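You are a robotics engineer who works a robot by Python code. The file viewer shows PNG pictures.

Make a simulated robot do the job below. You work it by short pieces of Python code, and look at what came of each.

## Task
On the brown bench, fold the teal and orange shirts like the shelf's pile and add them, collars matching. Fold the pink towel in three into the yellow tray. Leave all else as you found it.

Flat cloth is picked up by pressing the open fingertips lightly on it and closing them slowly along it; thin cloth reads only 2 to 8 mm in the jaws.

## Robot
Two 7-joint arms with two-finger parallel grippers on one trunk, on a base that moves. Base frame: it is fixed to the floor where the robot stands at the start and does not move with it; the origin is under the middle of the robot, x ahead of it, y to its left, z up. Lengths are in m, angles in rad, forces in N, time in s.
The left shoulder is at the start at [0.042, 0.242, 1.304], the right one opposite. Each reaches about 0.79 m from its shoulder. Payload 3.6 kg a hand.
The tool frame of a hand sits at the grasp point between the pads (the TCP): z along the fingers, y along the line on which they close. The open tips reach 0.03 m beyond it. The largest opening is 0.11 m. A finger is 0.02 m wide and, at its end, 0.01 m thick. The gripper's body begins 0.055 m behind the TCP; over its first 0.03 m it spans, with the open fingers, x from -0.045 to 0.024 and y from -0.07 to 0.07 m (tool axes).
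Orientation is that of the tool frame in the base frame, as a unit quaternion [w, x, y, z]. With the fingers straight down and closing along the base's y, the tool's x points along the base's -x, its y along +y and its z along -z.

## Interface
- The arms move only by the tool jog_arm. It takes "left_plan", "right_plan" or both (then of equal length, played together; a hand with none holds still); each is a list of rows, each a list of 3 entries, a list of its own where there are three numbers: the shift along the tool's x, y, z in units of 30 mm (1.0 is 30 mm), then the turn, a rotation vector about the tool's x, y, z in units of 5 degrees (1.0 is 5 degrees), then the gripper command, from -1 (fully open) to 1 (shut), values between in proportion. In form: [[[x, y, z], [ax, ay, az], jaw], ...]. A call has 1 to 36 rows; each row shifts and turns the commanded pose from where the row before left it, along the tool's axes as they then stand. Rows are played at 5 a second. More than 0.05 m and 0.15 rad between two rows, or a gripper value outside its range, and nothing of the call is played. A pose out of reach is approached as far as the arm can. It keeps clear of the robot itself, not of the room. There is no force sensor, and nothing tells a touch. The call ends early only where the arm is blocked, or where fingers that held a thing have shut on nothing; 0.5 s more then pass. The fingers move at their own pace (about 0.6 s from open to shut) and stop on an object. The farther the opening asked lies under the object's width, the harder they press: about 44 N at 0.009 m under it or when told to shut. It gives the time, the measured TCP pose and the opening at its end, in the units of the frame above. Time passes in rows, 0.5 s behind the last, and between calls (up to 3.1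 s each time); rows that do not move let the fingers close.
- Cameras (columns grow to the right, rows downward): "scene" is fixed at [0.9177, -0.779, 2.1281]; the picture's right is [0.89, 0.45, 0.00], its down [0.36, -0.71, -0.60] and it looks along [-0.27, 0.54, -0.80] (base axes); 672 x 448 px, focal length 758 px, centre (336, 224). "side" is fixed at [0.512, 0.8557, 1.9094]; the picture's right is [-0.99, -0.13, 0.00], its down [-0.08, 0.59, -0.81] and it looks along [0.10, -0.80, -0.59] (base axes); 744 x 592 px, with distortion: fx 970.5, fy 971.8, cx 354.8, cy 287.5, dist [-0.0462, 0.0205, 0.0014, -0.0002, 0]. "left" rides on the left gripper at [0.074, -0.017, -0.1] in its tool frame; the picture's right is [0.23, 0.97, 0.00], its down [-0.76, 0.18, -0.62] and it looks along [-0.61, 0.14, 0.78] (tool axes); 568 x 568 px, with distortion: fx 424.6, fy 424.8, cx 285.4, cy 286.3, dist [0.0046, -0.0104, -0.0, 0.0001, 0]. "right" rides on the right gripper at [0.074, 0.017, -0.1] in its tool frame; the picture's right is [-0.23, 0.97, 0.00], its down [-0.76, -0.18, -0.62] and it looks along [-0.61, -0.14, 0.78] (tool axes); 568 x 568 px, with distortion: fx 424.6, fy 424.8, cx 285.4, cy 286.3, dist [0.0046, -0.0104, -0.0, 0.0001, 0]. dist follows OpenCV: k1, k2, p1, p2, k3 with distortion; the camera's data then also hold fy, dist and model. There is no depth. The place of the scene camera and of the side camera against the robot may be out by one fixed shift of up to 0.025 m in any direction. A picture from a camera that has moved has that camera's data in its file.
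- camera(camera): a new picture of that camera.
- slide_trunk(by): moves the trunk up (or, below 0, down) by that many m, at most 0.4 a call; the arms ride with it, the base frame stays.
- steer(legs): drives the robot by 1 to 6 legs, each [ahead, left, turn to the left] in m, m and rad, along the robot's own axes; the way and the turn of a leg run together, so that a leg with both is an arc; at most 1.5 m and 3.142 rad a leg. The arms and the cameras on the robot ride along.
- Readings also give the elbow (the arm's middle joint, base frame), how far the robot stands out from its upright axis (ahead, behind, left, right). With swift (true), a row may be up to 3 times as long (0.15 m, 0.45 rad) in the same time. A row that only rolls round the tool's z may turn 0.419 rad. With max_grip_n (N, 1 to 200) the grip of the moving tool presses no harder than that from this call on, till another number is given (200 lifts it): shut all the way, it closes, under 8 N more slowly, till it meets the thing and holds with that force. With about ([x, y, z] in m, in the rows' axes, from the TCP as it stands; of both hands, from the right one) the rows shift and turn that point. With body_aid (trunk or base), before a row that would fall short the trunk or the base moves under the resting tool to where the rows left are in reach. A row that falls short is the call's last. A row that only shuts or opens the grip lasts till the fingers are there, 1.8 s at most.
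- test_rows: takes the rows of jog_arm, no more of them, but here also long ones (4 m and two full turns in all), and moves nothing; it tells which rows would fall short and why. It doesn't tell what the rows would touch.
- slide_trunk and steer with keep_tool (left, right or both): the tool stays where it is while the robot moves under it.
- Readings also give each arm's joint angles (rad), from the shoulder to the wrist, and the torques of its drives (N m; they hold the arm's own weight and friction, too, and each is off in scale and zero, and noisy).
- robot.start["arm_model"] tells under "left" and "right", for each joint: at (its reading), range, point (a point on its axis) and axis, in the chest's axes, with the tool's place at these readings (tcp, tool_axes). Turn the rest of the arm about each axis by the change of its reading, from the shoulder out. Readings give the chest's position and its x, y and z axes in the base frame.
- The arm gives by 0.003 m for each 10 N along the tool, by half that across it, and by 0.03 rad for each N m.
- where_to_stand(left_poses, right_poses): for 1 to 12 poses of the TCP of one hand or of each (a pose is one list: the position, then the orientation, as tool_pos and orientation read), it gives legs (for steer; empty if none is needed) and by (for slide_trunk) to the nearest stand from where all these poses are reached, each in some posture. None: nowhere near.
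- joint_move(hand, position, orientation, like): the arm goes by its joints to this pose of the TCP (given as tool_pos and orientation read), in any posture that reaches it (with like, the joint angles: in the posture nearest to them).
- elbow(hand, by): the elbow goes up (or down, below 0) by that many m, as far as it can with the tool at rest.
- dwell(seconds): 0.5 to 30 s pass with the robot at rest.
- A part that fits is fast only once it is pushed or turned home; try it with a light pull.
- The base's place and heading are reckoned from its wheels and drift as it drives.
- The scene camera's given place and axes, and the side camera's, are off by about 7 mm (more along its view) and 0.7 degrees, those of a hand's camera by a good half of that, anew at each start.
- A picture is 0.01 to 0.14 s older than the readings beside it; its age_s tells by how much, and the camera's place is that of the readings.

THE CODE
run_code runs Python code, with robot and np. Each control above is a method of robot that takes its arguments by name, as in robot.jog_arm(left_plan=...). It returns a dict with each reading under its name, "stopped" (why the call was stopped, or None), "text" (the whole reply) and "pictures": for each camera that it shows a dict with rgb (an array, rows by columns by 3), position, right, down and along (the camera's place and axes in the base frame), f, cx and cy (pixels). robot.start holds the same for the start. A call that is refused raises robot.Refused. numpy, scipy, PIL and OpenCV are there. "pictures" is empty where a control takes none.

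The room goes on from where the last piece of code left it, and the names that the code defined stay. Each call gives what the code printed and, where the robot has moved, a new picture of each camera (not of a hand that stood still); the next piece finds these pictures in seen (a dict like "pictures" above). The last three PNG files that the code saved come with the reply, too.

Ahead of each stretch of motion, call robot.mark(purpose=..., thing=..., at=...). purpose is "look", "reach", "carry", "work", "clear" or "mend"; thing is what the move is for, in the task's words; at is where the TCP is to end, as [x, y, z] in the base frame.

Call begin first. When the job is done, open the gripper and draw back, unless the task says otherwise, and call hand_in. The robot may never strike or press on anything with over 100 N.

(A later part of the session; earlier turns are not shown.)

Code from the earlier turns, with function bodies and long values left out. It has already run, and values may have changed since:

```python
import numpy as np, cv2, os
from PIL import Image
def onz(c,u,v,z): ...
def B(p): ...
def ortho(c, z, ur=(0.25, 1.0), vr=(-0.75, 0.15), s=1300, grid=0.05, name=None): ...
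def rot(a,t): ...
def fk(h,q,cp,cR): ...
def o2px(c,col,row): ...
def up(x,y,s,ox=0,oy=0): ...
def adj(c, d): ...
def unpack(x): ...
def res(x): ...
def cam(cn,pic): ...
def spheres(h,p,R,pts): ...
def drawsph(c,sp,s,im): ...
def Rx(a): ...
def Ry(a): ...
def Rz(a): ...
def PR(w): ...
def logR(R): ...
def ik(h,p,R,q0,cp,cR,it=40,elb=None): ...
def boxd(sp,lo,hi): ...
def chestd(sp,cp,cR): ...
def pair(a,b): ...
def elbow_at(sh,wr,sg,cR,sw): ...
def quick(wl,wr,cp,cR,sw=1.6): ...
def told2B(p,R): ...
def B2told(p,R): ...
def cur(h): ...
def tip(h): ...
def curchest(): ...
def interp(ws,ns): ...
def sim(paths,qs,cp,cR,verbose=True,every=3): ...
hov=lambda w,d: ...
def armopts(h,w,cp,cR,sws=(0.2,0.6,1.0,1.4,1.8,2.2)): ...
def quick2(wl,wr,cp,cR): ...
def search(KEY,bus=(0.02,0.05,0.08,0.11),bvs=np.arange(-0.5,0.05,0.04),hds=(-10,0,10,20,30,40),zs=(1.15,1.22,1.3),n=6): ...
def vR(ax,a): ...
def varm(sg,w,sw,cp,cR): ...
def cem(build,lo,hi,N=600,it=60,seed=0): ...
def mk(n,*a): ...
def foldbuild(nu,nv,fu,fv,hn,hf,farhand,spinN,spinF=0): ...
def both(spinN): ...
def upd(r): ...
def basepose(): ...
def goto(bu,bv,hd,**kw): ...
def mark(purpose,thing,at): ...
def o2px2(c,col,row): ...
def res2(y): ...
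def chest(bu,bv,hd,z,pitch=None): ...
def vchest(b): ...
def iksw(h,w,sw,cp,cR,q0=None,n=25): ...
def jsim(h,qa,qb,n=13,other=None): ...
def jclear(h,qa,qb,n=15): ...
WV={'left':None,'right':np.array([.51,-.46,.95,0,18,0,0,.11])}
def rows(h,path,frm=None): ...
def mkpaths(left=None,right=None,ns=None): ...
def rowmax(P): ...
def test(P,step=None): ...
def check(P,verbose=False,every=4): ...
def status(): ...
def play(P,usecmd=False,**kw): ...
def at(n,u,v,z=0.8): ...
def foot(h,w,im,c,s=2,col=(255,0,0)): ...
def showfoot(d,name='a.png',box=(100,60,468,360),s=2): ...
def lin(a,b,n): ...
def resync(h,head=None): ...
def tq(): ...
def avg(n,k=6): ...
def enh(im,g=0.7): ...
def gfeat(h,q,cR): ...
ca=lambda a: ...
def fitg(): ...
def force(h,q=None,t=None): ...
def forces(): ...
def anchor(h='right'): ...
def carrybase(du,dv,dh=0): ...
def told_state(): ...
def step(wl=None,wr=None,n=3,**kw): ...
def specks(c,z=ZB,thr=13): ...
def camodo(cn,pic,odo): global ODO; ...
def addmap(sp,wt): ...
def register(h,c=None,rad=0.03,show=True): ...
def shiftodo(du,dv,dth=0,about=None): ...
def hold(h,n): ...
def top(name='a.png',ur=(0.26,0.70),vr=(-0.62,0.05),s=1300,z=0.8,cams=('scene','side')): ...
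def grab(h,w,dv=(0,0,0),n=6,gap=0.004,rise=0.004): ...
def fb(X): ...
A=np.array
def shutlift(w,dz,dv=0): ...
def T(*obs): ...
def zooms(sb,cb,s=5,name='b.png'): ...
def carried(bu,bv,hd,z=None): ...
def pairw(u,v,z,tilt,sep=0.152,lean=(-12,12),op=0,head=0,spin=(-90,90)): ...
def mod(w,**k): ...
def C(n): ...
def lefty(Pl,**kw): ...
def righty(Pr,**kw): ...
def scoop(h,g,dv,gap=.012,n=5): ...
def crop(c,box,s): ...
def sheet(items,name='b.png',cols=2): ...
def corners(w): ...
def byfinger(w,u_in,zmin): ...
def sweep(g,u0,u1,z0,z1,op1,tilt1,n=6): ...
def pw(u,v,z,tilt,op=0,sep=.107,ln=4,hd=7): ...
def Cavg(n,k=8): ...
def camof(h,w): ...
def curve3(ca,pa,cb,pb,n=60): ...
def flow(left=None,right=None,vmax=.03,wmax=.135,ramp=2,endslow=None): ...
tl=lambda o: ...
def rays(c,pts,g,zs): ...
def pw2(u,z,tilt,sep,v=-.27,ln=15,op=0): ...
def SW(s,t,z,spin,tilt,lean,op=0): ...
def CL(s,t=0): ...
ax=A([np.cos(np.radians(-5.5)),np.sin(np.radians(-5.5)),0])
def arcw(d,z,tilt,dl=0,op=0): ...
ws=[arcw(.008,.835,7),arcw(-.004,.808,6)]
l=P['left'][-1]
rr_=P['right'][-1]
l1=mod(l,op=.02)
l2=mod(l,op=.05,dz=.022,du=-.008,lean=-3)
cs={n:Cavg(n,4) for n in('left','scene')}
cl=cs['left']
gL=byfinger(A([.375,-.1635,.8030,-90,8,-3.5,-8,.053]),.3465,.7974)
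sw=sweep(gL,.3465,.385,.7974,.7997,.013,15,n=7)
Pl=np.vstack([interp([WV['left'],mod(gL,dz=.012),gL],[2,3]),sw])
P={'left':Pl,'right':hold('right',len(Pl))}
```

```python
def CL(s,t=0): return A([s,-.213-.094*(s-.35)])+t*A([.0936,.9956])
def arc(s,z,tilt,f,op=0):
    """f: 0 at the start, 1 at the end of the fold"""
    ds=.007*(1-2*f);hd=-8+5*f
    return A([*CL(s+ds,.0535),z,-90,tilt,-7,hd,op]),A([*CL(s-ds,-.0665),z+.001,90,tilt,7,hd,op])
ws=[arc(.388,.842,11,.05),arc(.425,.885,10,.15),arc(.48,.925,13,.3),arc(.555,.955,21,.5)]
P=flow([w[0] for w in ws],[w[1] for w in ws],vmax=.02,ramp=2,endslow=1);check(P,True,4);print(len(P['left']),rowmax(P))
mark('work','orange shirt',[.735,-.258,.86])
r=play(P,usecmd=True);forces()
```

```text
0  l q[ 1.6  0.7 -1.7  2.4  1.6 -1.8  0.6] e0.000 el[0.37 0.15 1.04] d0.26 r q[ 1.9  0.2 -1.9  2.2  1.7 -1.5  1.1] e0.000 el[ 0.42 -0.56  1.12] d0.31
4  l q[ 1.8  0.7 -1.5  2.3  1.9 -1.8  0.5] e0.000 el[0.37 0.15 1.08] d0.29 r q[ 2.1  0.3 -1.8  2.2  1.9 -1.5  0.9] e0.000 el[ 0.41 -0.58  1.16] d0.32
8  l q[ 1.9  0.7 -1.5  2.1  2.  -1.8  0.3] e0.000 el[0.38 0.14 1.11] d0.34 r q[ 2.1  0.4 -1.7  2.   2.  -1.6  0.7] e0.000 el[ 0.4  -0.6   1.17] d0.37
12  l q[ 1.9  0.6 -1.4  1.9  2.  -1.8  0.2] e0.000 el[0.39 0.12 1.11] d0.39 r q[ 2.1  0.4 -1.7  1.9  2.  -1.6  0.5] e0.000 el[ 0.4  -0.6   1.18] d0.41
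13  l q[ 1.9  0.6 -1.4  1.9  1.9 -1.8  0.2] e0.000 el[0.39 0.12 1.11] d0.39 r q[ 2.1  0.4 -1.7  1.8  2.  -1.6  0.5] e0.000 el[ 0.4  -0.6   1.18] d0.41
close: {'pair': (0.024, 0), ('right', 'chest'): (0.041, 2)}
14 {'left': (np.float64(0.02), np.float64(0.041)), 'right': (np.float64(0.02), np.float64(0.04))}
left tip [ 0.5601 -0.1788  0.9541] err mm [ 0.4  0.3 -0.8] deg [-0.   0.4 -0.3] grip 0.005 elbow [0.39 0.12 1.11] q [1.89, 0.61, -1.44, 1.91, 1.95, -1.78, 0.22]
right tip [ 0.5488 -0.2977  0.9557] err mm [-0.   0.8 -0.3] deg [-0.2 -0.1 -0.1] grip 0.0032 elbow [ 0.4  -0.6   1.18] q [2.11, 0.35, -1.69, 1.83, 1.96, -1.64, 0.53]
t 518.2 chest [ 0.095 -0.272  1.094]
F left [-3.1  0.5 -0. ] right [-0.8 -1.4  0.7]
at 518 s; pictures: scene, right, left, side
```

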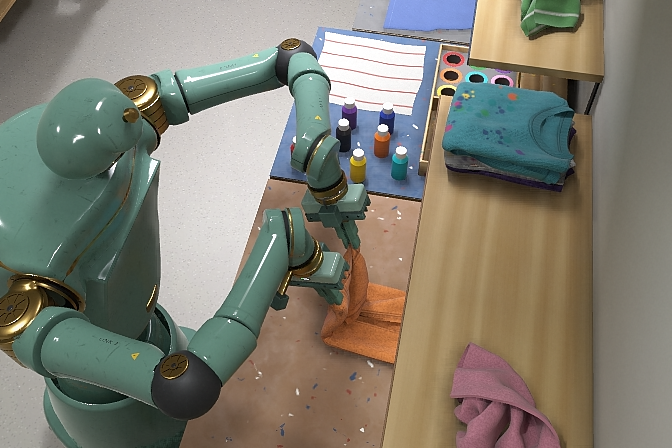

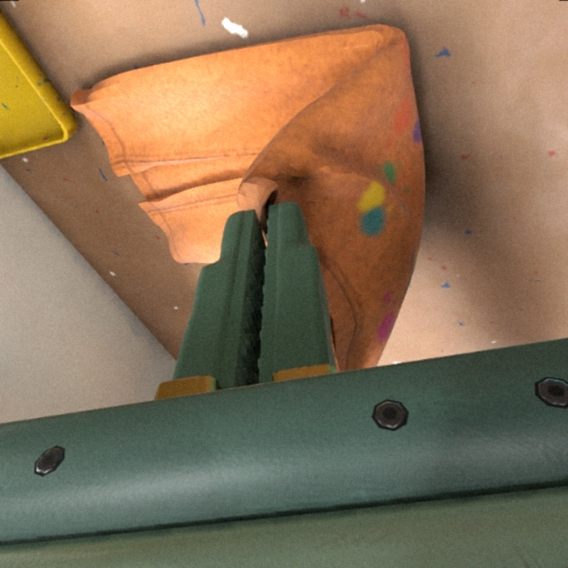

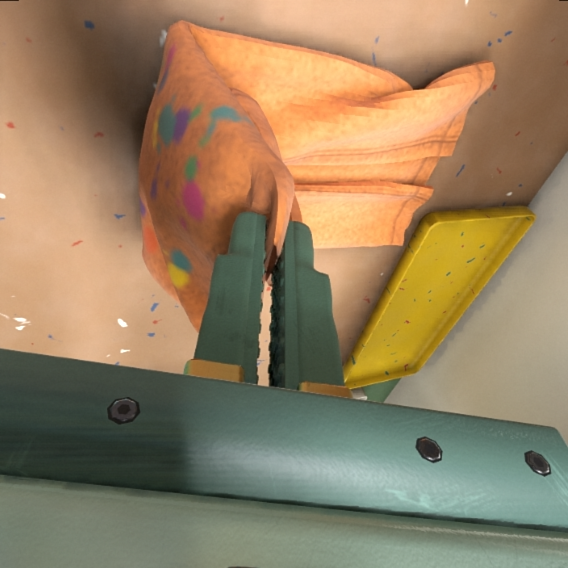

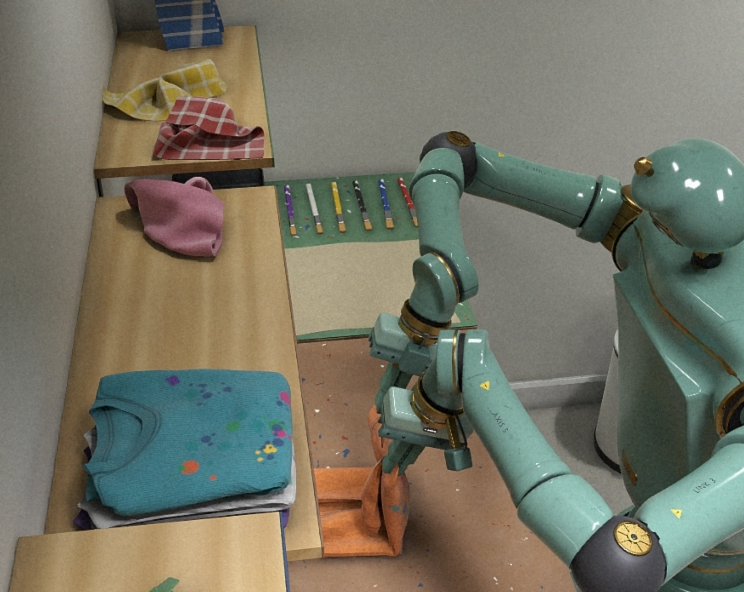

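```python
cs={n:Cavg(n,3) for n in('left','right')}
cl,cr=cs['left'],cs['right']
print('R hem corner',T((cl,403,245),(cr,72,101)),'L hem corner',T((cl,493,64),(cr,178,261)),'L flap corner',T((cl,452,155),(cr,140,204)),'R flap corner',T((cl,434,189),(cr,116,176)))
ims=[ortho(dict(cs[h],rgb=enh(cs[h]['rgb'],.9)),.808,ur=(.48,.82),vr=(-.38,-.12),s=2600,grid=.02) for h in('left','right')]
Image.fromarray(np.hstack(ims)).save('d.png')
ws=[arc(.65,.905,34,.75),arc(.715,.858,34,.92),arc(.745,.834,32,1)]
P=flow([w[0] for w in ws],[w[1] for w in ws],vmax=.02,ramp=1,endslow=2);check(P,True,4);print(len(P['left']),rowmax(P));test(P)
```

```text
R hem corner (array([ 0.756, -0.324,  0.82 ]), [0.0011, 0.0011]) L hem corner (array([ 0.763, -0.161,  0.817]), [0.0021, 0.0021]) L flap corner (array([ 0.763, -0.23 ,  0.817]), [0.0005, 0.0005]) R flap corner (array([ 0.762, -0.262,  0.82 ]), [0.0009, 0.0009])
0  l q[ 1.9  0.6 -1.4  1.9  1.9 -1.8  0.2] e0.000 el[0.39 0.12 1.11] d0.39 r q[ 2.1  0.4 -1.7  1.8  1.9 -1.6  0.5] e0.000 el[ 0.4  -0.6   1.17] d0.41
4  l q[ 1.7  0.5 -1.4  1.8  1.5 -1.6  0.1] e0.000 el[0.4  0.11 1.07] d0.42 r q[ 2.   0.3 -1.7  1.7  1.5 -1.5  0.4] e0.000 el[ 0.41 -0.59  1.13] d0.44
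8  l q[ 1.6  0.4 -1.4  1.5  1.4 -1.4 -0.1] e0.000 el[0.41 0.07 1.04] d0.48 r q[ 1.8  0.3 -1.7  1.4  1.4 -1.3  0.2] e0.000 el[ 0.42 -0.57  1.09] d0.50
12  l q[ 1.6  0.3 -1.4  1.1  1.4 -1.3 -0.3] e0.000 el[0.42 0.03 1.03] d0.54 r q[ 1.7  0.2 -1.7  1.   1.5 -1.2 -0.1] e0.000 el[ 0.42 -0.53  1.06] d0.55
close: {'pair': (0.026, 3), ('left', 'shelf'): (0.048, 11), ('right', 'shelf'): (0.047, 12)}
13 {'left': (np.float64(0.019), np.float64(0.063)), 'right': (np.float64(0.02), np.float64(0.062))}
test (step 1): every row is in reach {'left': (np.float64(0.019), np.float64(0.063)), 'right': (np.float64(0.02), np.float64(0.062))}
at 519 s; pictures: scene, side, d.png
```

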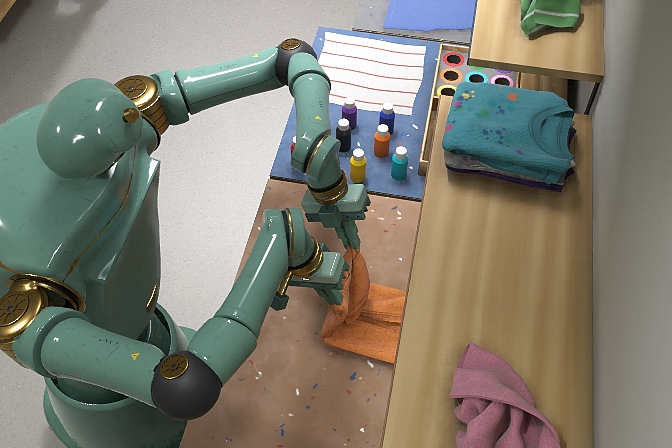

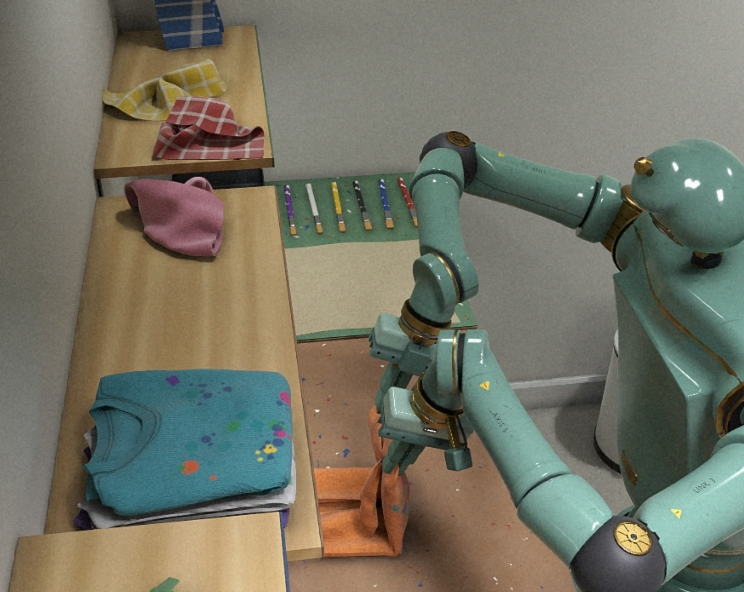

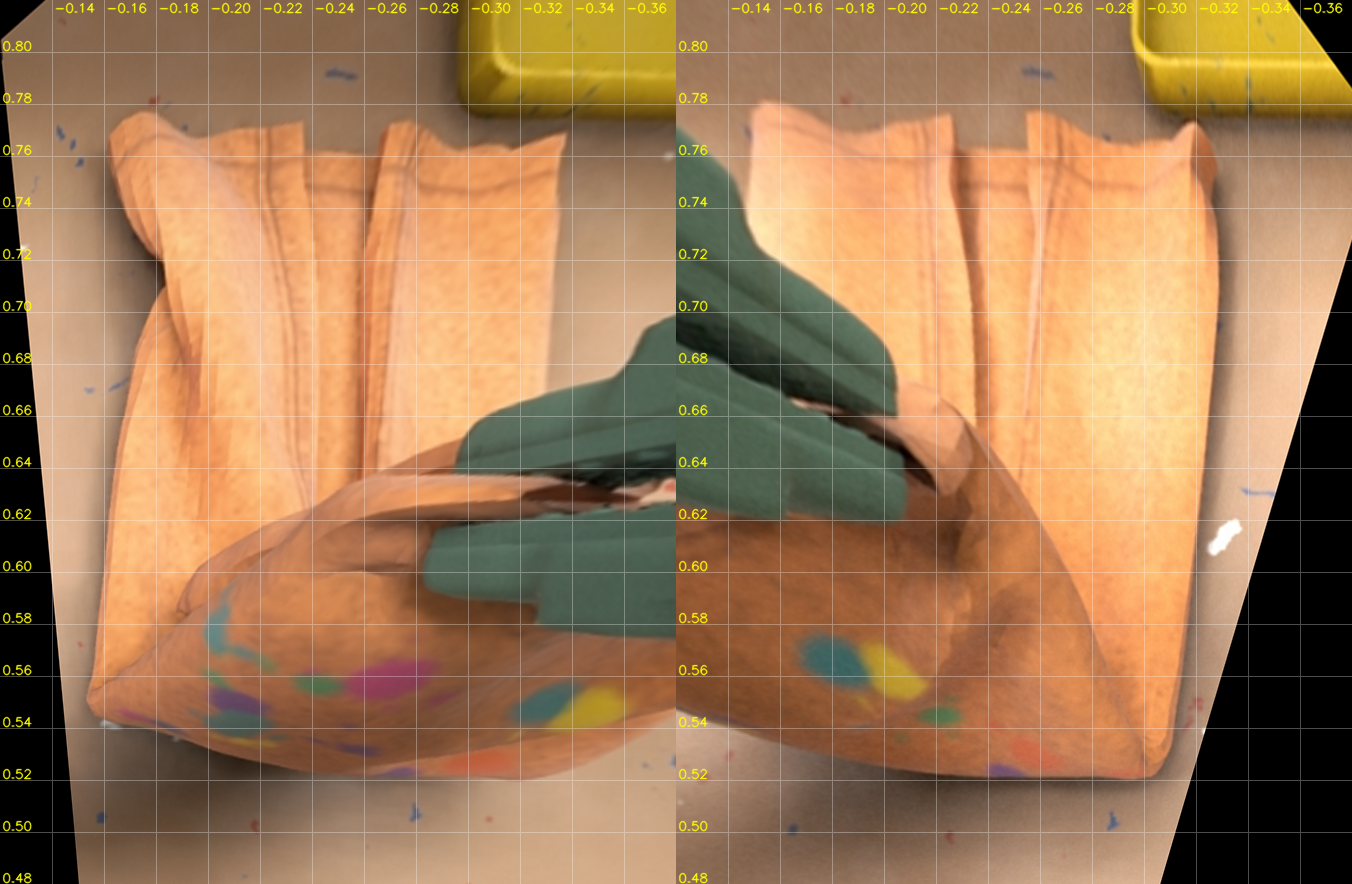

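```python
ws=[arc(.645,.905,34,.75),arc(.71,.858,34,.92),arc(.739,.834,32,1)]
ws=[(mod(l,dv=d),mod(r_,dv=d)) for (l,r_),d in zip(ws,(.002,.004,.005))]
P=flow([w[0] for w in ws],[w[1] for w in ws],vmax=.02,ramp=1,endslow=2)
r=play(P,usecmd=True);forces()
cs={n:Cavg(n,3) for n in('left','right')}
top('d.png',ur=(.48,.70),vr=(-.38,-.10),s=3000)
```

```text
left tip [ 0.7367 -0.1909  0.8318] err mm [-0.2 -0.2 -2.2] deg [-0.   0.2 -0.2] grip 0.005 elbow [0.41 0.04 1.02] q [1.58, 0.32, -1.4, 1.2, 1.35, -1.32, -0.28]
right tip [ 0.7401 -0.3097  0.8349] err mm [ 0.4  1.6 -0.1] deg [0.3 0.1 0.1] grip 0.0032 elbow [ 0.42 -0.53  1.06] q [1.73, 0.15, -1.67, 1.06, 1.45, -1.23, -0.09]
t 522.6 chest [ 0.095 -0.272  1.094]
F left [-2.7 -1.5 -0.3] right [-1.9 -1.1  1. ]
at 523 s; pictures: scene, right, left, side, d.png
```

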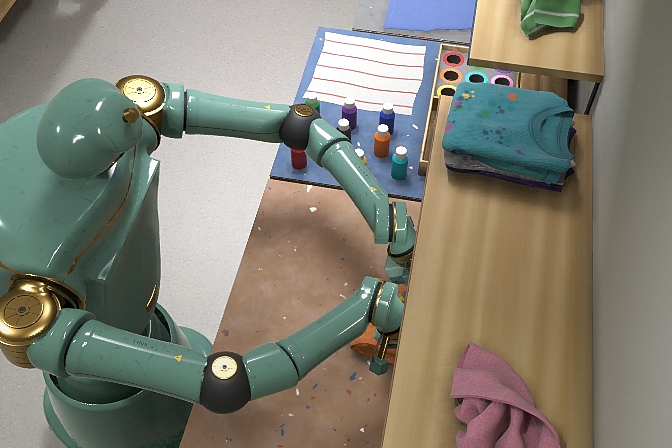

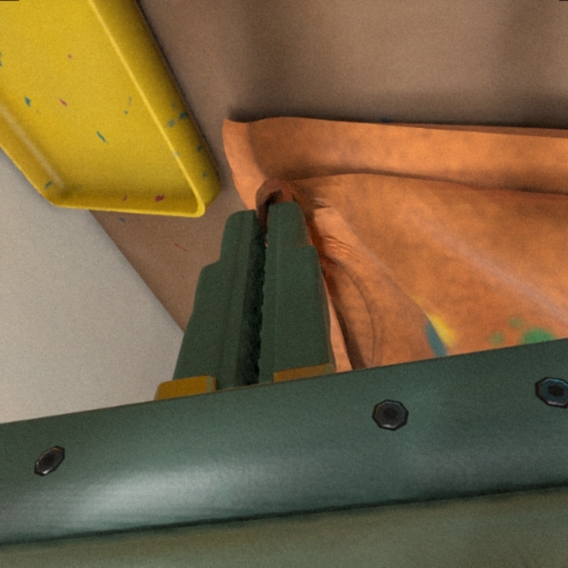

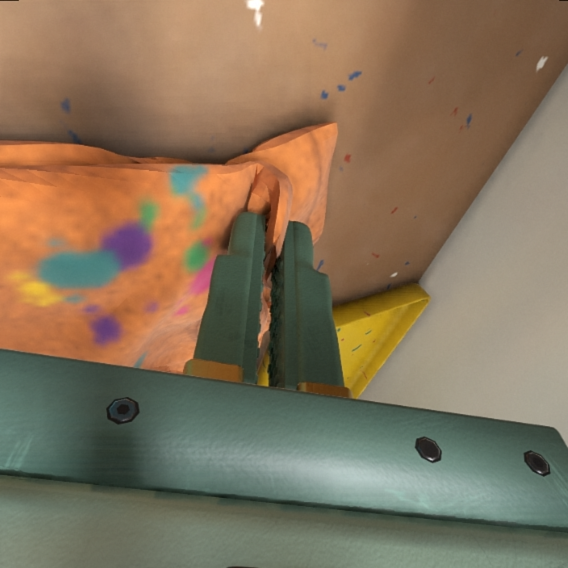

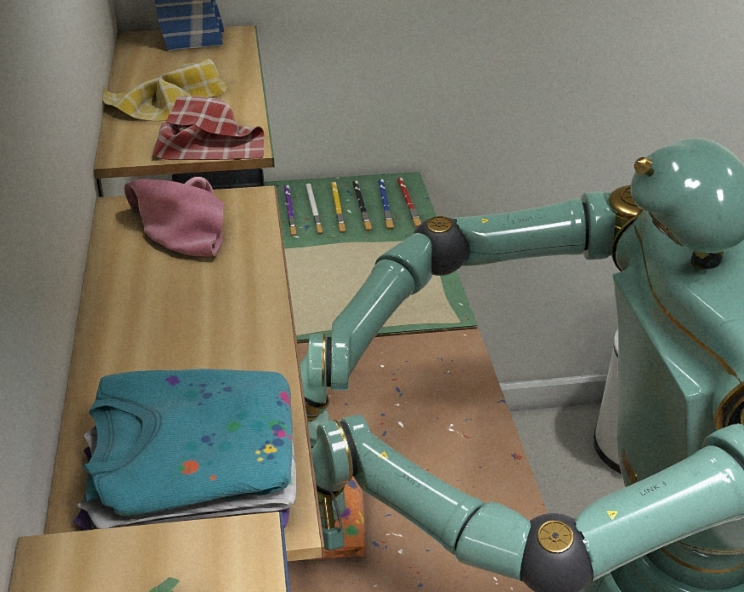

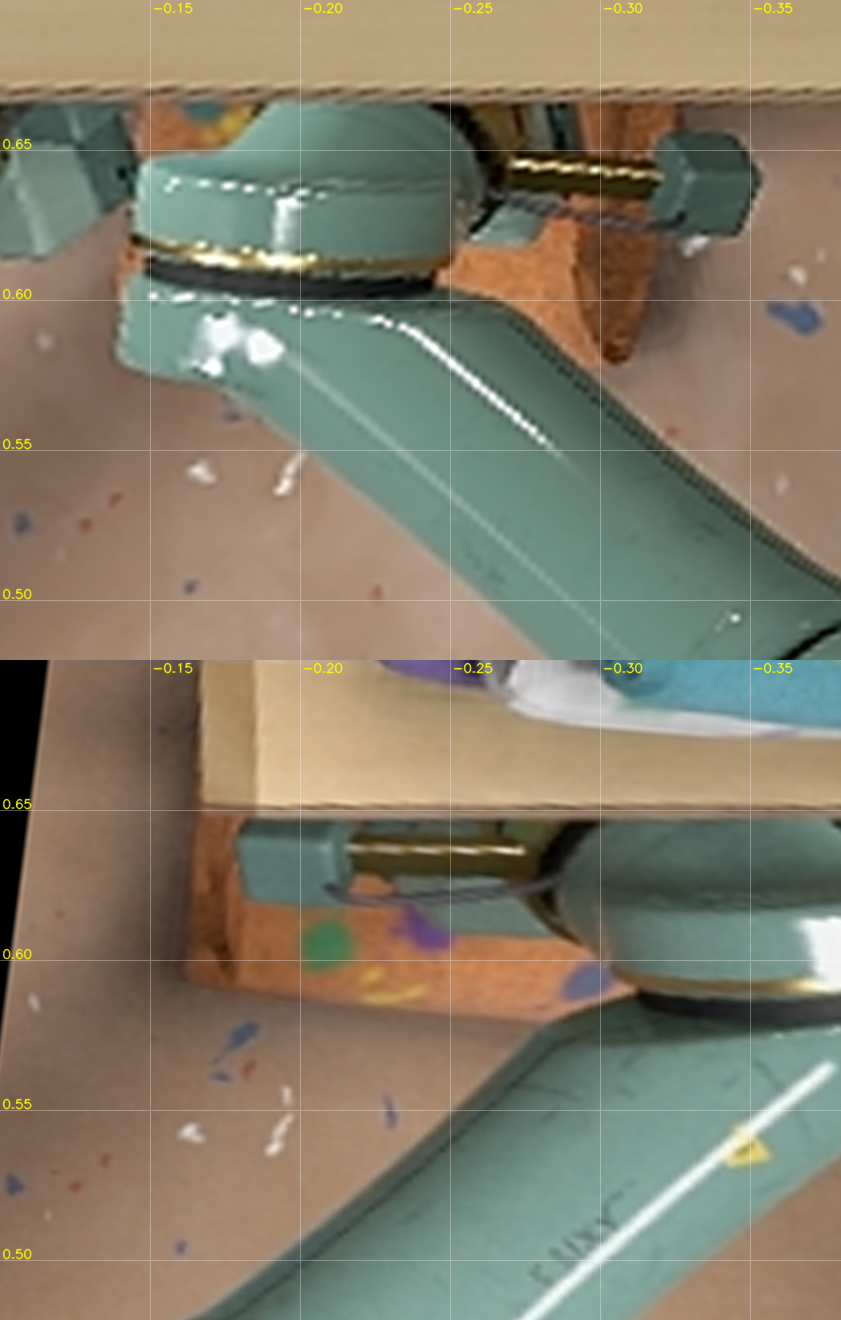

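```python
cl,cr=cs['left'],cs['right']
print('hem R',B(onz(cr,224,120,.817)).round(3),'hem L',B(onz(cl,337,123,.815)).round(3))
wl,wr=WV['left'].copy(),WV['right'].copy()
l1,r1=mod(wl,op=.02,dz=.002),mod(wr,op=.02,dz=.002)
def fw(w,d,z,tilt,op): w=mod(w,z=z,tilt=tilt,op=op);w[:3]+=d*ax;return w
keep=dict(WV);WV['left'],WV['right']=l1,r1
Lw=[fw(l1,.018,.836,35,.022),fw(l1,.036,.84,39,.024),fw(l1,.03,.868,46,.026),fw(l1,-.06,.90,43,.036),fw(l1,-.16,.885,36,.05)]
Rw=[fw(r1,.016,.837,35,.022),fw(r1,.032,.841,39,.024),fw(r1,.026,.869,46,.026),fw(r1,-.068,.901,43,.036),fw(r1,-.17,.886,36,.05)]
Pb=flow(Lw,Rw,vmax=.02,ramp=3,endslow=2);WV.update(keep)
P={'left':np.vstack([[l1],Pb['left']]),'right':np.vstack([[r1],Pb['right']])};check(P,True,5);print(len(P['left']),rowmax(P));test(P)
```

```text
hem R [ 0.754 -0.342  0.817] hem L [ 0.765 -0.155  0.815]
0  l q[ 1.6  0.3 -1.4  1.2  1.4 -1.3 -0.3] e0.000 el[0.41 0.04 1.03] d0.53 r q[ 1.7  0.2 -1.7  1.1  1.4 -1.2 -0.1] e0.000 el[ 0.42 -0.54  1.06] d0.55
5  l q[ 1.6  0.3 -1.4  1.3  1.1 -1.2 -0.1] e0.000 el[0.41 0.05 1.03] d0.51 r q[ 1.8  0.2 -1.7  1.2  1.2 -1.2  0.1] e0.000 el[ 0.42 -0.55  1.07] d0.53
10  l q[ 1.6  0.5 -1.4  1.7  1.2 -1.5  0.1] e0.000 el[0.4  0.1  1.04] d0.43 r q[ 1.9  0.3 -1.7  1.6  1.3 -1.5  0.5] e0.000 el[ 0.42 -0.58  1.1 ] d0.45
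15  l q[ 1.6  0.6 -1.5  2.1  1.4 -1.7  0.4] e0.000 el[0.38 0.13 1.04] d0.36 r q[ 1.9  0.3 -1.8  1.9  1.4 -1.6  0.7] e0.000 el[ 0.41 -0.59  1.11] d0.39
16  l q[ 1.6  0.6 -1.5  2.1  1.4 -1.7  0.4] e0.000 el[0.38 0.13 1.04] d0.36 r q[ 1.9  0.3 -1.8  1.9  1.4 -1.6  0.7] e0.000 el[ 0.41 -0.59  1.11] d0.39
close: {('left', 'shelf'): (0.049, 0), ('right', 'shelf'): (0.048, 0), 'pair': (0.022, 5)}
17 {'left': (np.float64(0.019), np.float64(0.11)), 'right': (np.float64(0.02), np.float64(0.11))}
test (step 1): every row is in reach {'left': (np.float64(0.019), np.float64(0.11)), 'right': (np.float64(0.02), np.float64(0.11))}
at 523 s; pictures: scene, side
```

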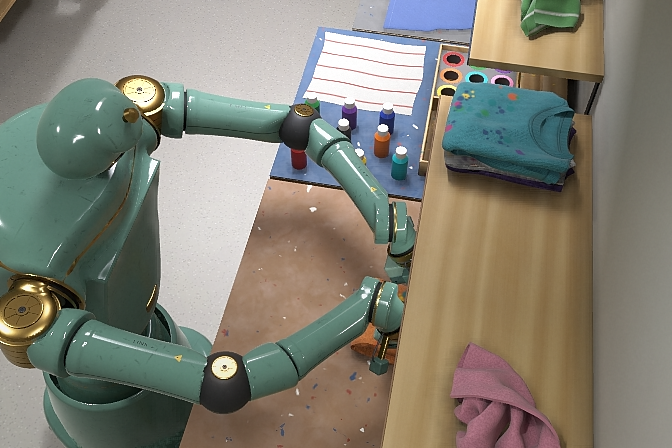

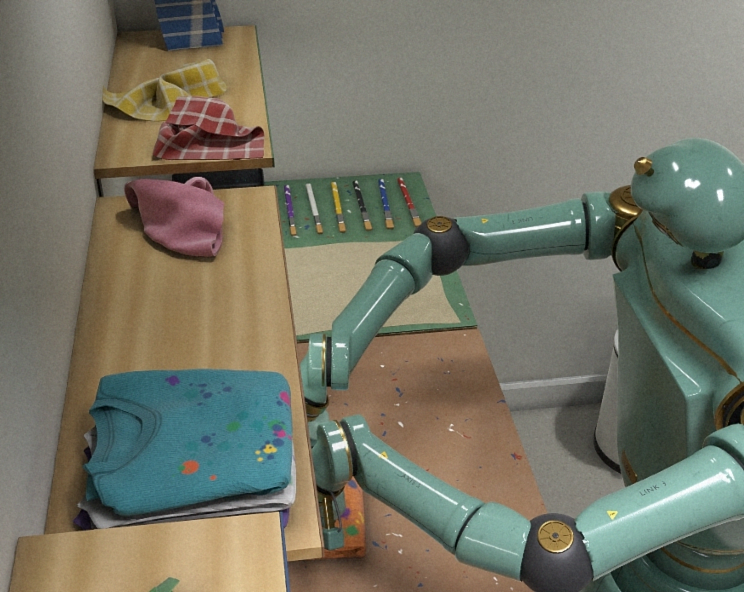

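```python
mark('clear','orange shirt',[.555,-.235,.91])
r=play(P,usecmd=True)
cs={n:Cavg(n,4) for n in('left','right')}
ims=[ortho(dict(cs[h],rgb=enh(cs[h]['rgb'],.9)),.82,ur=(.54,.82),vr=(-.38,-.12),s=2900,grid=.02) for h in('left','right')]
Image.fromarray(np.hstack(ims)).save('d.png')
```

```text
left tip [ 0.5772 -0.1752  0.8839] err mm [-0.4  0.2 -1.1] deg [-0.2  0.2  0.2] grip 0.0497 elbow [0.38 0.13 1.04] q [1.62, 0.65, -1.45, 2.08, 1.36, -1.7, 0.38]
right tip [ 0.5711 -0.2945  0.8859] err mm [ 0.5  0.7 -0.2] deg [-0.2 -0.2  0.3] grip 0.0504 elbow [ 0.41 -0.59  1.12] q [1.92, 0.34, -1.77, 1.94, 1.43, -1.62, 0.72]
t 526.8 chest [ 0.094 -0.272  1.095]
at 527 s; pictures: scene, right, left, side, d.png
```

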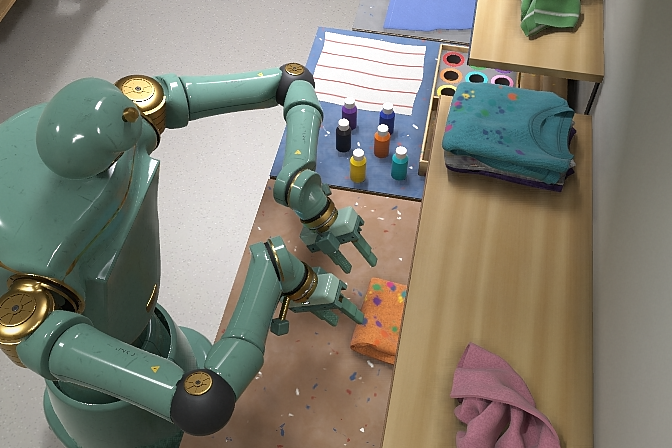

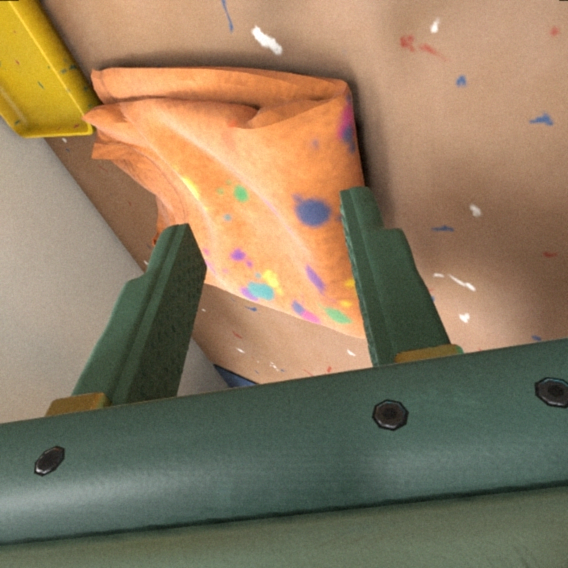

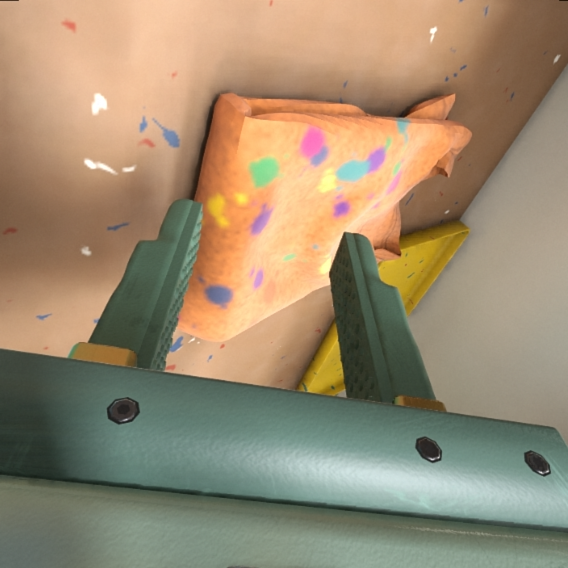

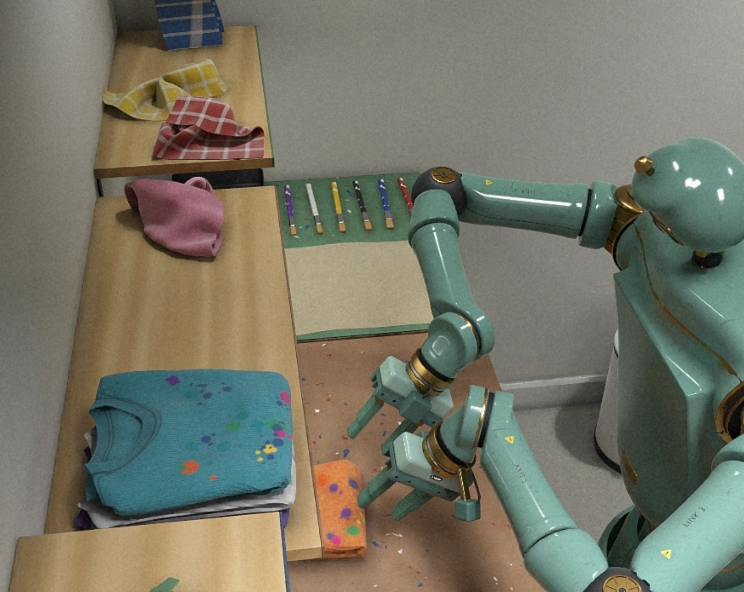

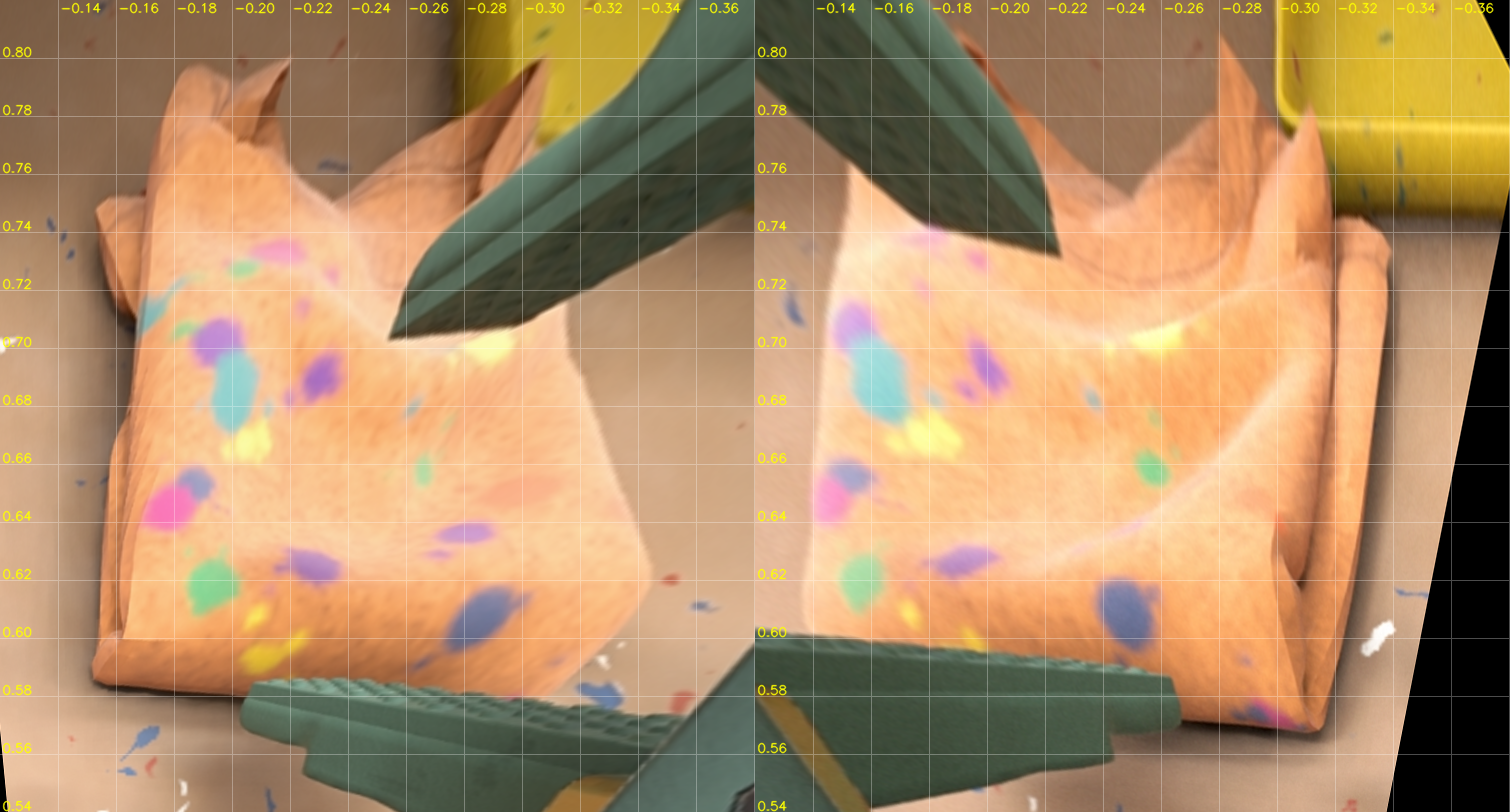

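```python
cl,cr=cs['left'],cs['right'];sc=Cavg('scene',5);sd=Cavg('side',5)
print('blue spot',T((cl,218,294),(cr,313,211)),'green',T((cl,264,171),(cr,337,316)),'small green',T((cl,289,258),(cr,240,193)),'purple',T((cl,342,208),(cr,238,255)))
print('collar tip R',T((cl,401,256),(cr,92,157)),'fold corner L',T((cl,220,96),(sd,366,553)),'fold corner R',T((cr,349,82),(sc,350,348)))
for pt in((216,100),(207,140),(197,190)): print('L fold edge',B(onz(cl,*pt,.808)).round(3))
for pt in((351,90),(357,140),(365,190)): print('R fold edge',B(onz(cr,*pt,.808)).round(3))
sheet([(sc,(340,265,415,375),8),(sd,(305,450,385,570),7.3)],'d.png',2)
sheet([(sc,(430,70,590,200),5),(sd,(70,360,310,540),4)],'e.png',2)
```

```text
blue spot (array([ 0.594, -0.262,  0.836]), [0.0006, 0.0006]) green (array([ 0.604, -0.18 ,  0.836]), [0.0005, 0.0005]) small green (array([ 0.653, -0.261,  0.825]), [0.0002, 0.0002]) purple (array([ 0.672, -0.216,  0.834]), [0.0003, 0.0003])
collar tip R (array([ 0.777, -0.289,  0.832]), [0.0003, 0.0003]) fold corner L (array([ 0.591, -0.158,  0.811]), [0.0001, 0.0001]) fold corner R (array([ 0.579, -0.308,  0.801]), [0.001, 0.001])
L fold edge [ 0.592 -0.161  0.808]
L fold edge [ 0.59  -0.18   0.808]
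L fold edge [ 0.588 -0.208  0.808]
R fold edge [ 0.575 -0.306  0.808]
R fold edge [ 0.578 -0.283  0.808]
R fold edge [ 0.58  -0.256  0.808]
at 527 s; pictures: d.png, e.png
```

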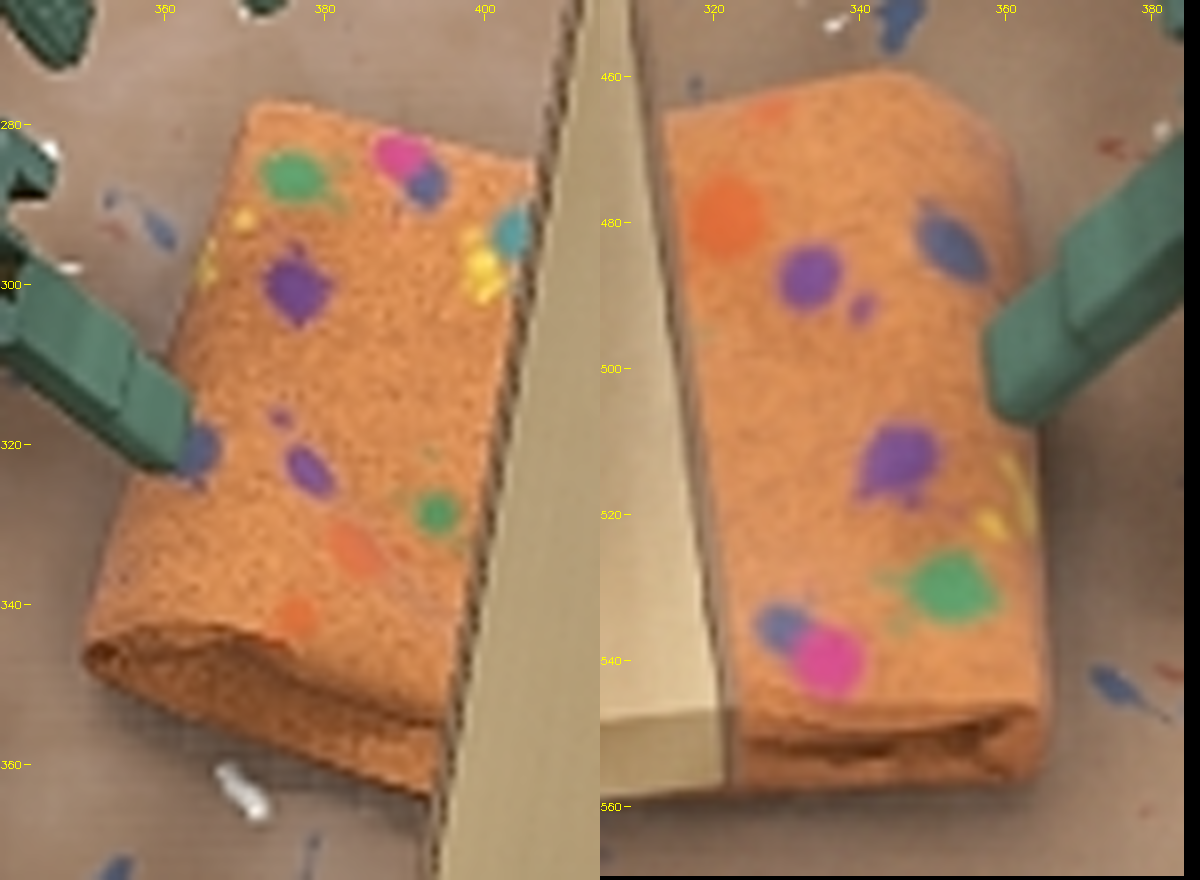

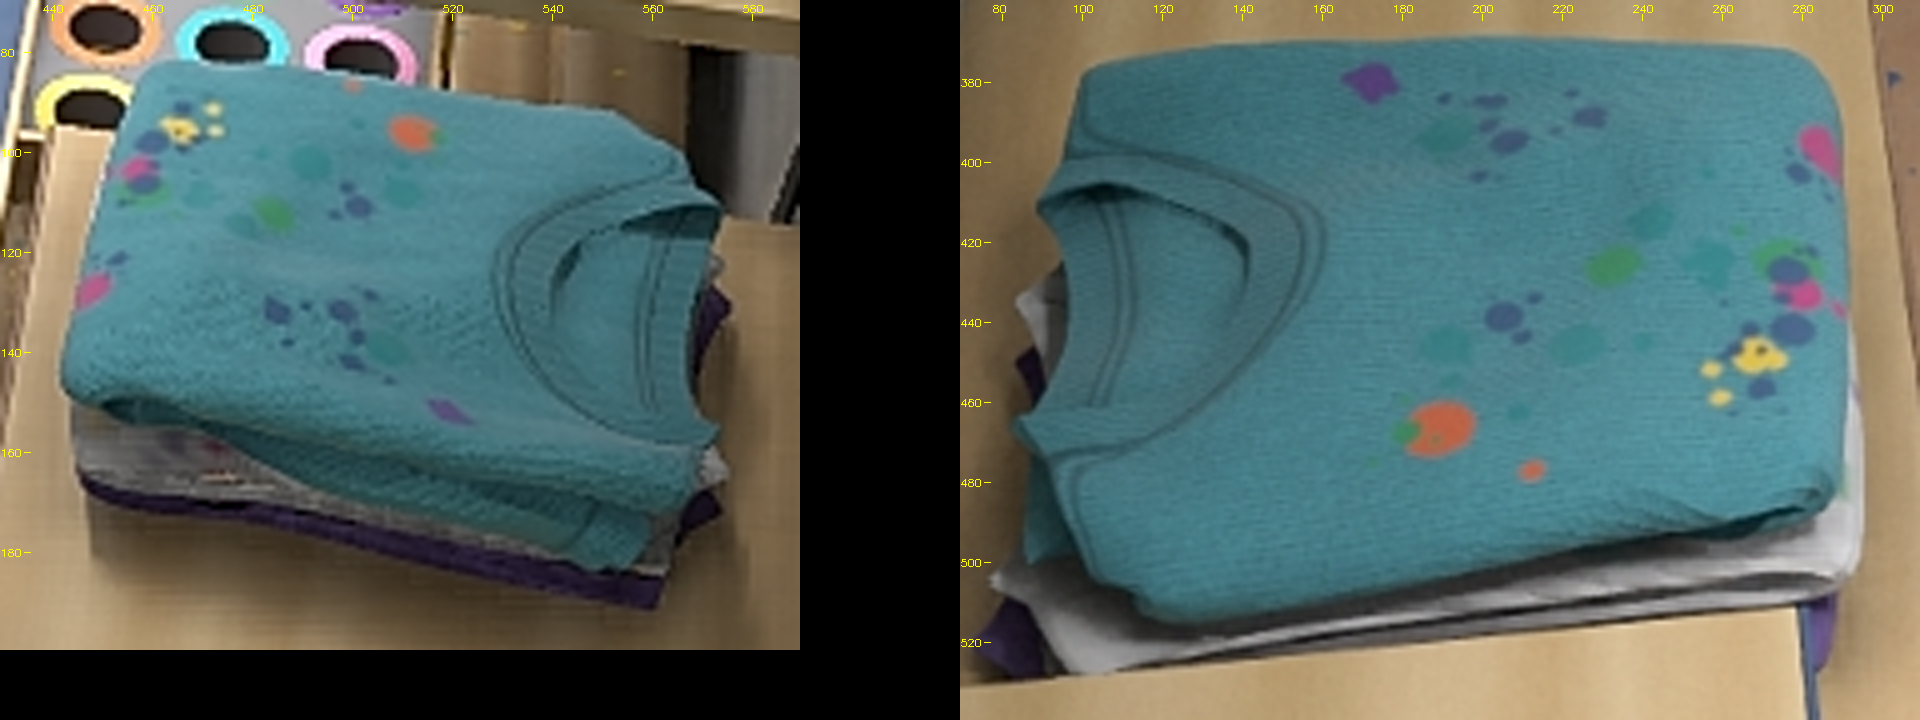

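```python
for nm,a,b in(('orange',(512,96),(189.5,467)),('green',(484,112),(233,426)),('purple',(519,152),(172,380)),('yellow',(465.5,95.5),(269.5,448)),('pink',(448,127),(284,397)),('blue',(485,131),(227,389)),('collar L',(574,111),(83,466)),('collar R',(573,155),(88,411))):
    print(nm,T((sc,*a),(sd,*b)))
fe=lambda v:.592+(v+.161)*(.016/.145)
vc=-.233;sep=.104
gL=byfinger(A([0,vc+sep/2,.82,-90,35,-4,-6-6,.054]),fe(vc+sep/2)+.002,.799);gR=byfinger(A([0,vc-sep/2,.82,90,35,4,-6+6,.054]),fe(vc-sep/2)+.002,.801)
for g_ in(gL,gR): print(g_.round(4),{k:v.round(3).tolist() for k,v in corners(g_).items()})
showfoot({'left':gL,'right':gR},'d.png',box=(120,40,450,300),s=3)
```

```text
orange (array([0.797, 0.018, 1.198]), [0.0005, 0.0005])
green (array([ 0.752, -0.032,  1.199]), [0.0006, 0.0006])
purple (array([ 0.815, -0.111,  1.198]), [0.0006, 0.0006])
yellow (array([0.718, 0.003, 1.198]), [0.0003, 0.0003])
pink (array([ 0.697, -0.074,  1.194]), [0.0009, 0.0009])
blue (array([ 0.757, -0.082,  1.205]), [0.0004, 0.0004])
collar L (array([0.902, 0.003, 1.197]), [0.0003, 0.0003])
collar R (array([ 0.905, -0.088,  1.185]), [0.0008, 0.0008])
[  0.6137  -0.181    0.8197 -90.      35.      -4.     -12.       0.054 ] {'low': [[0.59, -0.187, 0.805], [0.583, -0.186, 0.8], [0.594, -0.168, 0.804], [0.587, -0.167, 0.799]], 'up': [[0.633, -0.194, 0.836], [0.64, -0.195, 0.84], [0.638, -0.175, 0.834], [0.644, -0.176, 0.839]]}
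[ 0.6024 -0.285   0.8217 90.     35.      4.      0.      0.054 ] {'up': [[0.625, -0.276, 0.838], [0.631, -0.276, 0.842], [0.625, -0.296, 0.836], [0.631, -0.296, 0.841]], 'low': [[0.58, -0.274, 0.807], [0.574, -0.274, 0.802], [0.58, -0.294, 0.806], [0.574, -0.294, 0.801]]}
at 527 s; pictures: d.png
```

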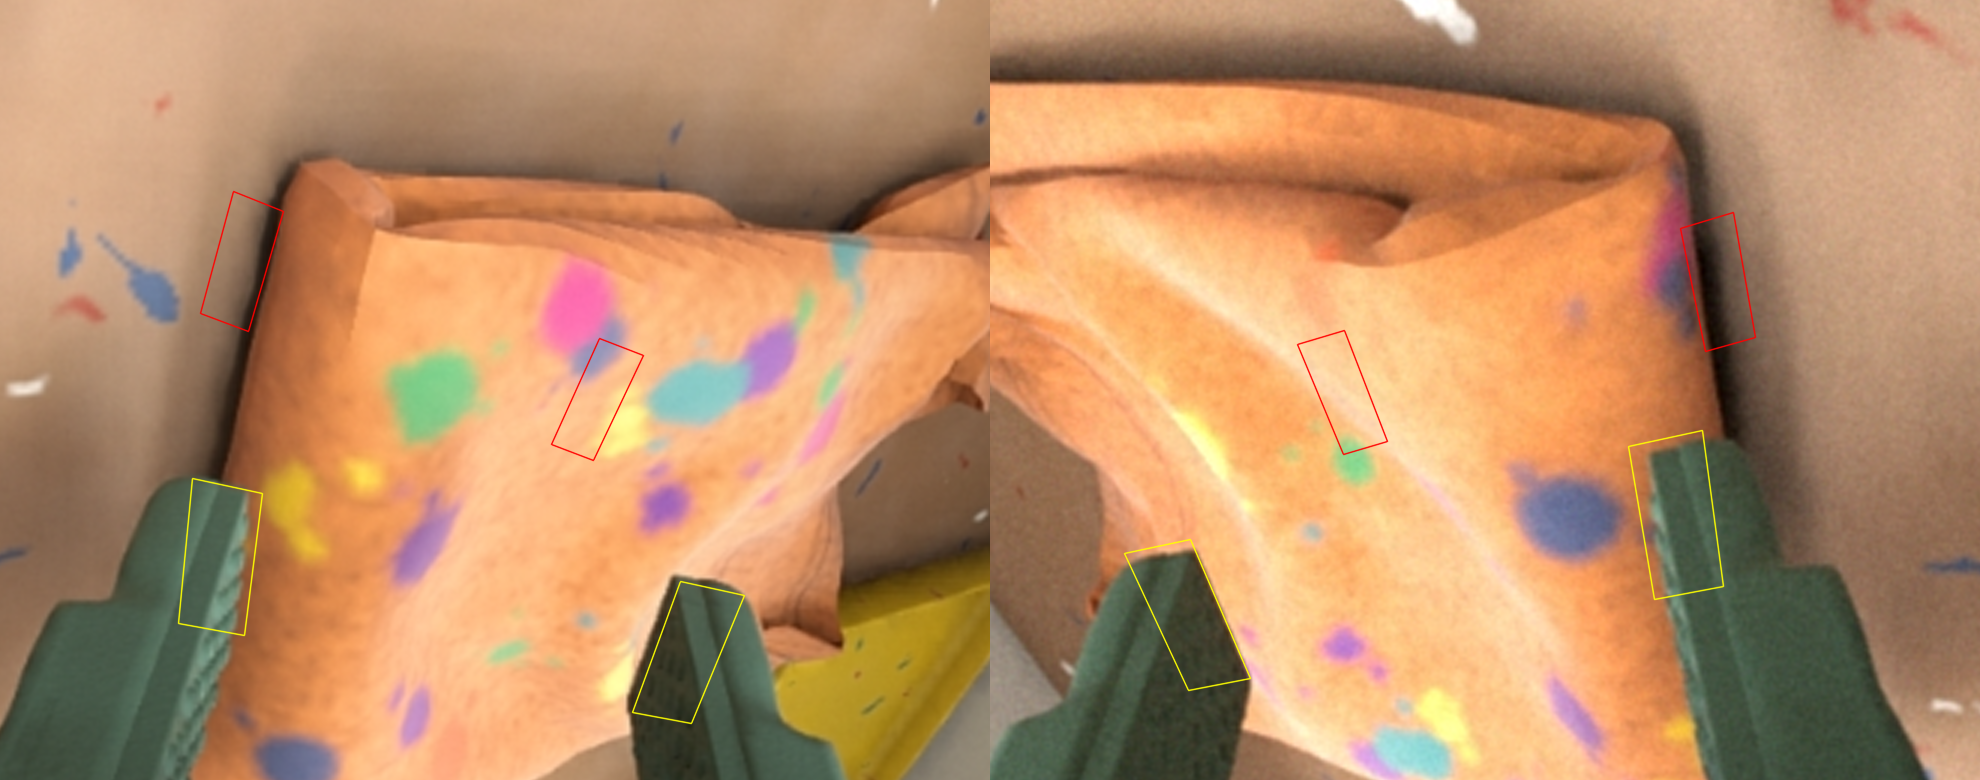

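```python
uL=fe(vc+sep/2)+.003;uR=fe(vc-sep/2)+.002
gL=byfinger(A([0,vc+sep/2,.82,-90,35,-4,-12,.052]),uL,.7988);gR=byfinger(A([0,vc-sep/2,.82,90,35,4,0,.052]),uR,.8006)
pl=gL.copy();pl[:3]-=.034*PR(gL)[1][:,2];pr=gR.copy();pr[:3]-=.034*PR(gR)[1][:,2]
P=mkpaths([pl,gL],[pr,gR],[4,4])
P['left']=np.vstack([P['left'],sweep(gL,uL,uL+.029,.7988,.8007,.02,40)]);P['right']=np.vstack([P['right'],sweep(gR,uR,uR+.029,.8006,.8025,.02,40)])
check(P,True,8);print(rowmax(P));test(P)
mark('reach','folded orange shirt',(PR(gL)[0]+PR(gR)[0])/2)
r=play(P,usecmd=True);forces()
```

```text
0  l q[ 1.6  0.6 -1.4  2.1  1.3 -1.7  0.3] e0.000 el[0.38 0.13 1.04] d0.36 r q[ 1.9  0.3 -1.8  1.9  1.4 -1.6  0.7] e0.000 el[ 0.41 -0.59  1.11] d0.39
8  l q[ 1.5  0.6 -1.5  1.9  1.2 -1.4  0. ] e0.000 el[0.37 0.12 1.  ] d0.41 r q[ 1.8  0.3 -1.8  1.7  1.3 -1.5  0.5] e0.000 el[ 0.42 -0.57  1.07] d0.43
16  l q[ 1.5  0.6 -1.5  1.8  1.  -1.4 -0. ] e0.000 el[0.37 0.12 1.  ] d0.41 r q[ 1.8  0.3 -1.8  1.7  1.2 -1.5  0.6] e0.000 el[ 0.42 -0.57  1.06] d0.44
close: {'pair': (0.014, 7), ('left', 'bench'): (0.045, 13), ('right', 'bench'): (0.046, 13)}
{'left': (np.float64(0.014), np.float64(0.058)), 'right': (np.float64(0.013), np.float64(0.027))}
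test (step 1): every row is in reach {'left': (np.float64(0.014), np.float64(0.058)), 'right': (np.float64(0.013), np.float64(0.027))}
left tip [ 0.6294 -0.1815  0.813 ] err mm [ 0.2 -0.4 -0.9] deg [ 0.1  0.3 -0.3] grip 0.0079 elbow [0.37 0.12 1.  ] q [1.44, 0.6, -1.46, 1.84, 1.05, -1.38, -0.01]
right tip [ 0.617  -0.284   0.8162] err mm [-0.1  0.9  0.4] deg [ 0.  -0.2  0. ] grip 0.0079 elbow [ 0.42 -0.57  1.06] q [1.74, 0.26, -1.83, 1.72, 1.16, -1.49, 0.58]
t 531.8 chest [ 0.094 -0.272  1.096]
F left [-3.7 -0.1  1.1] right [-0.3 -0.5  1. ]
at 532 s; pictures: scene, right, left, side
```

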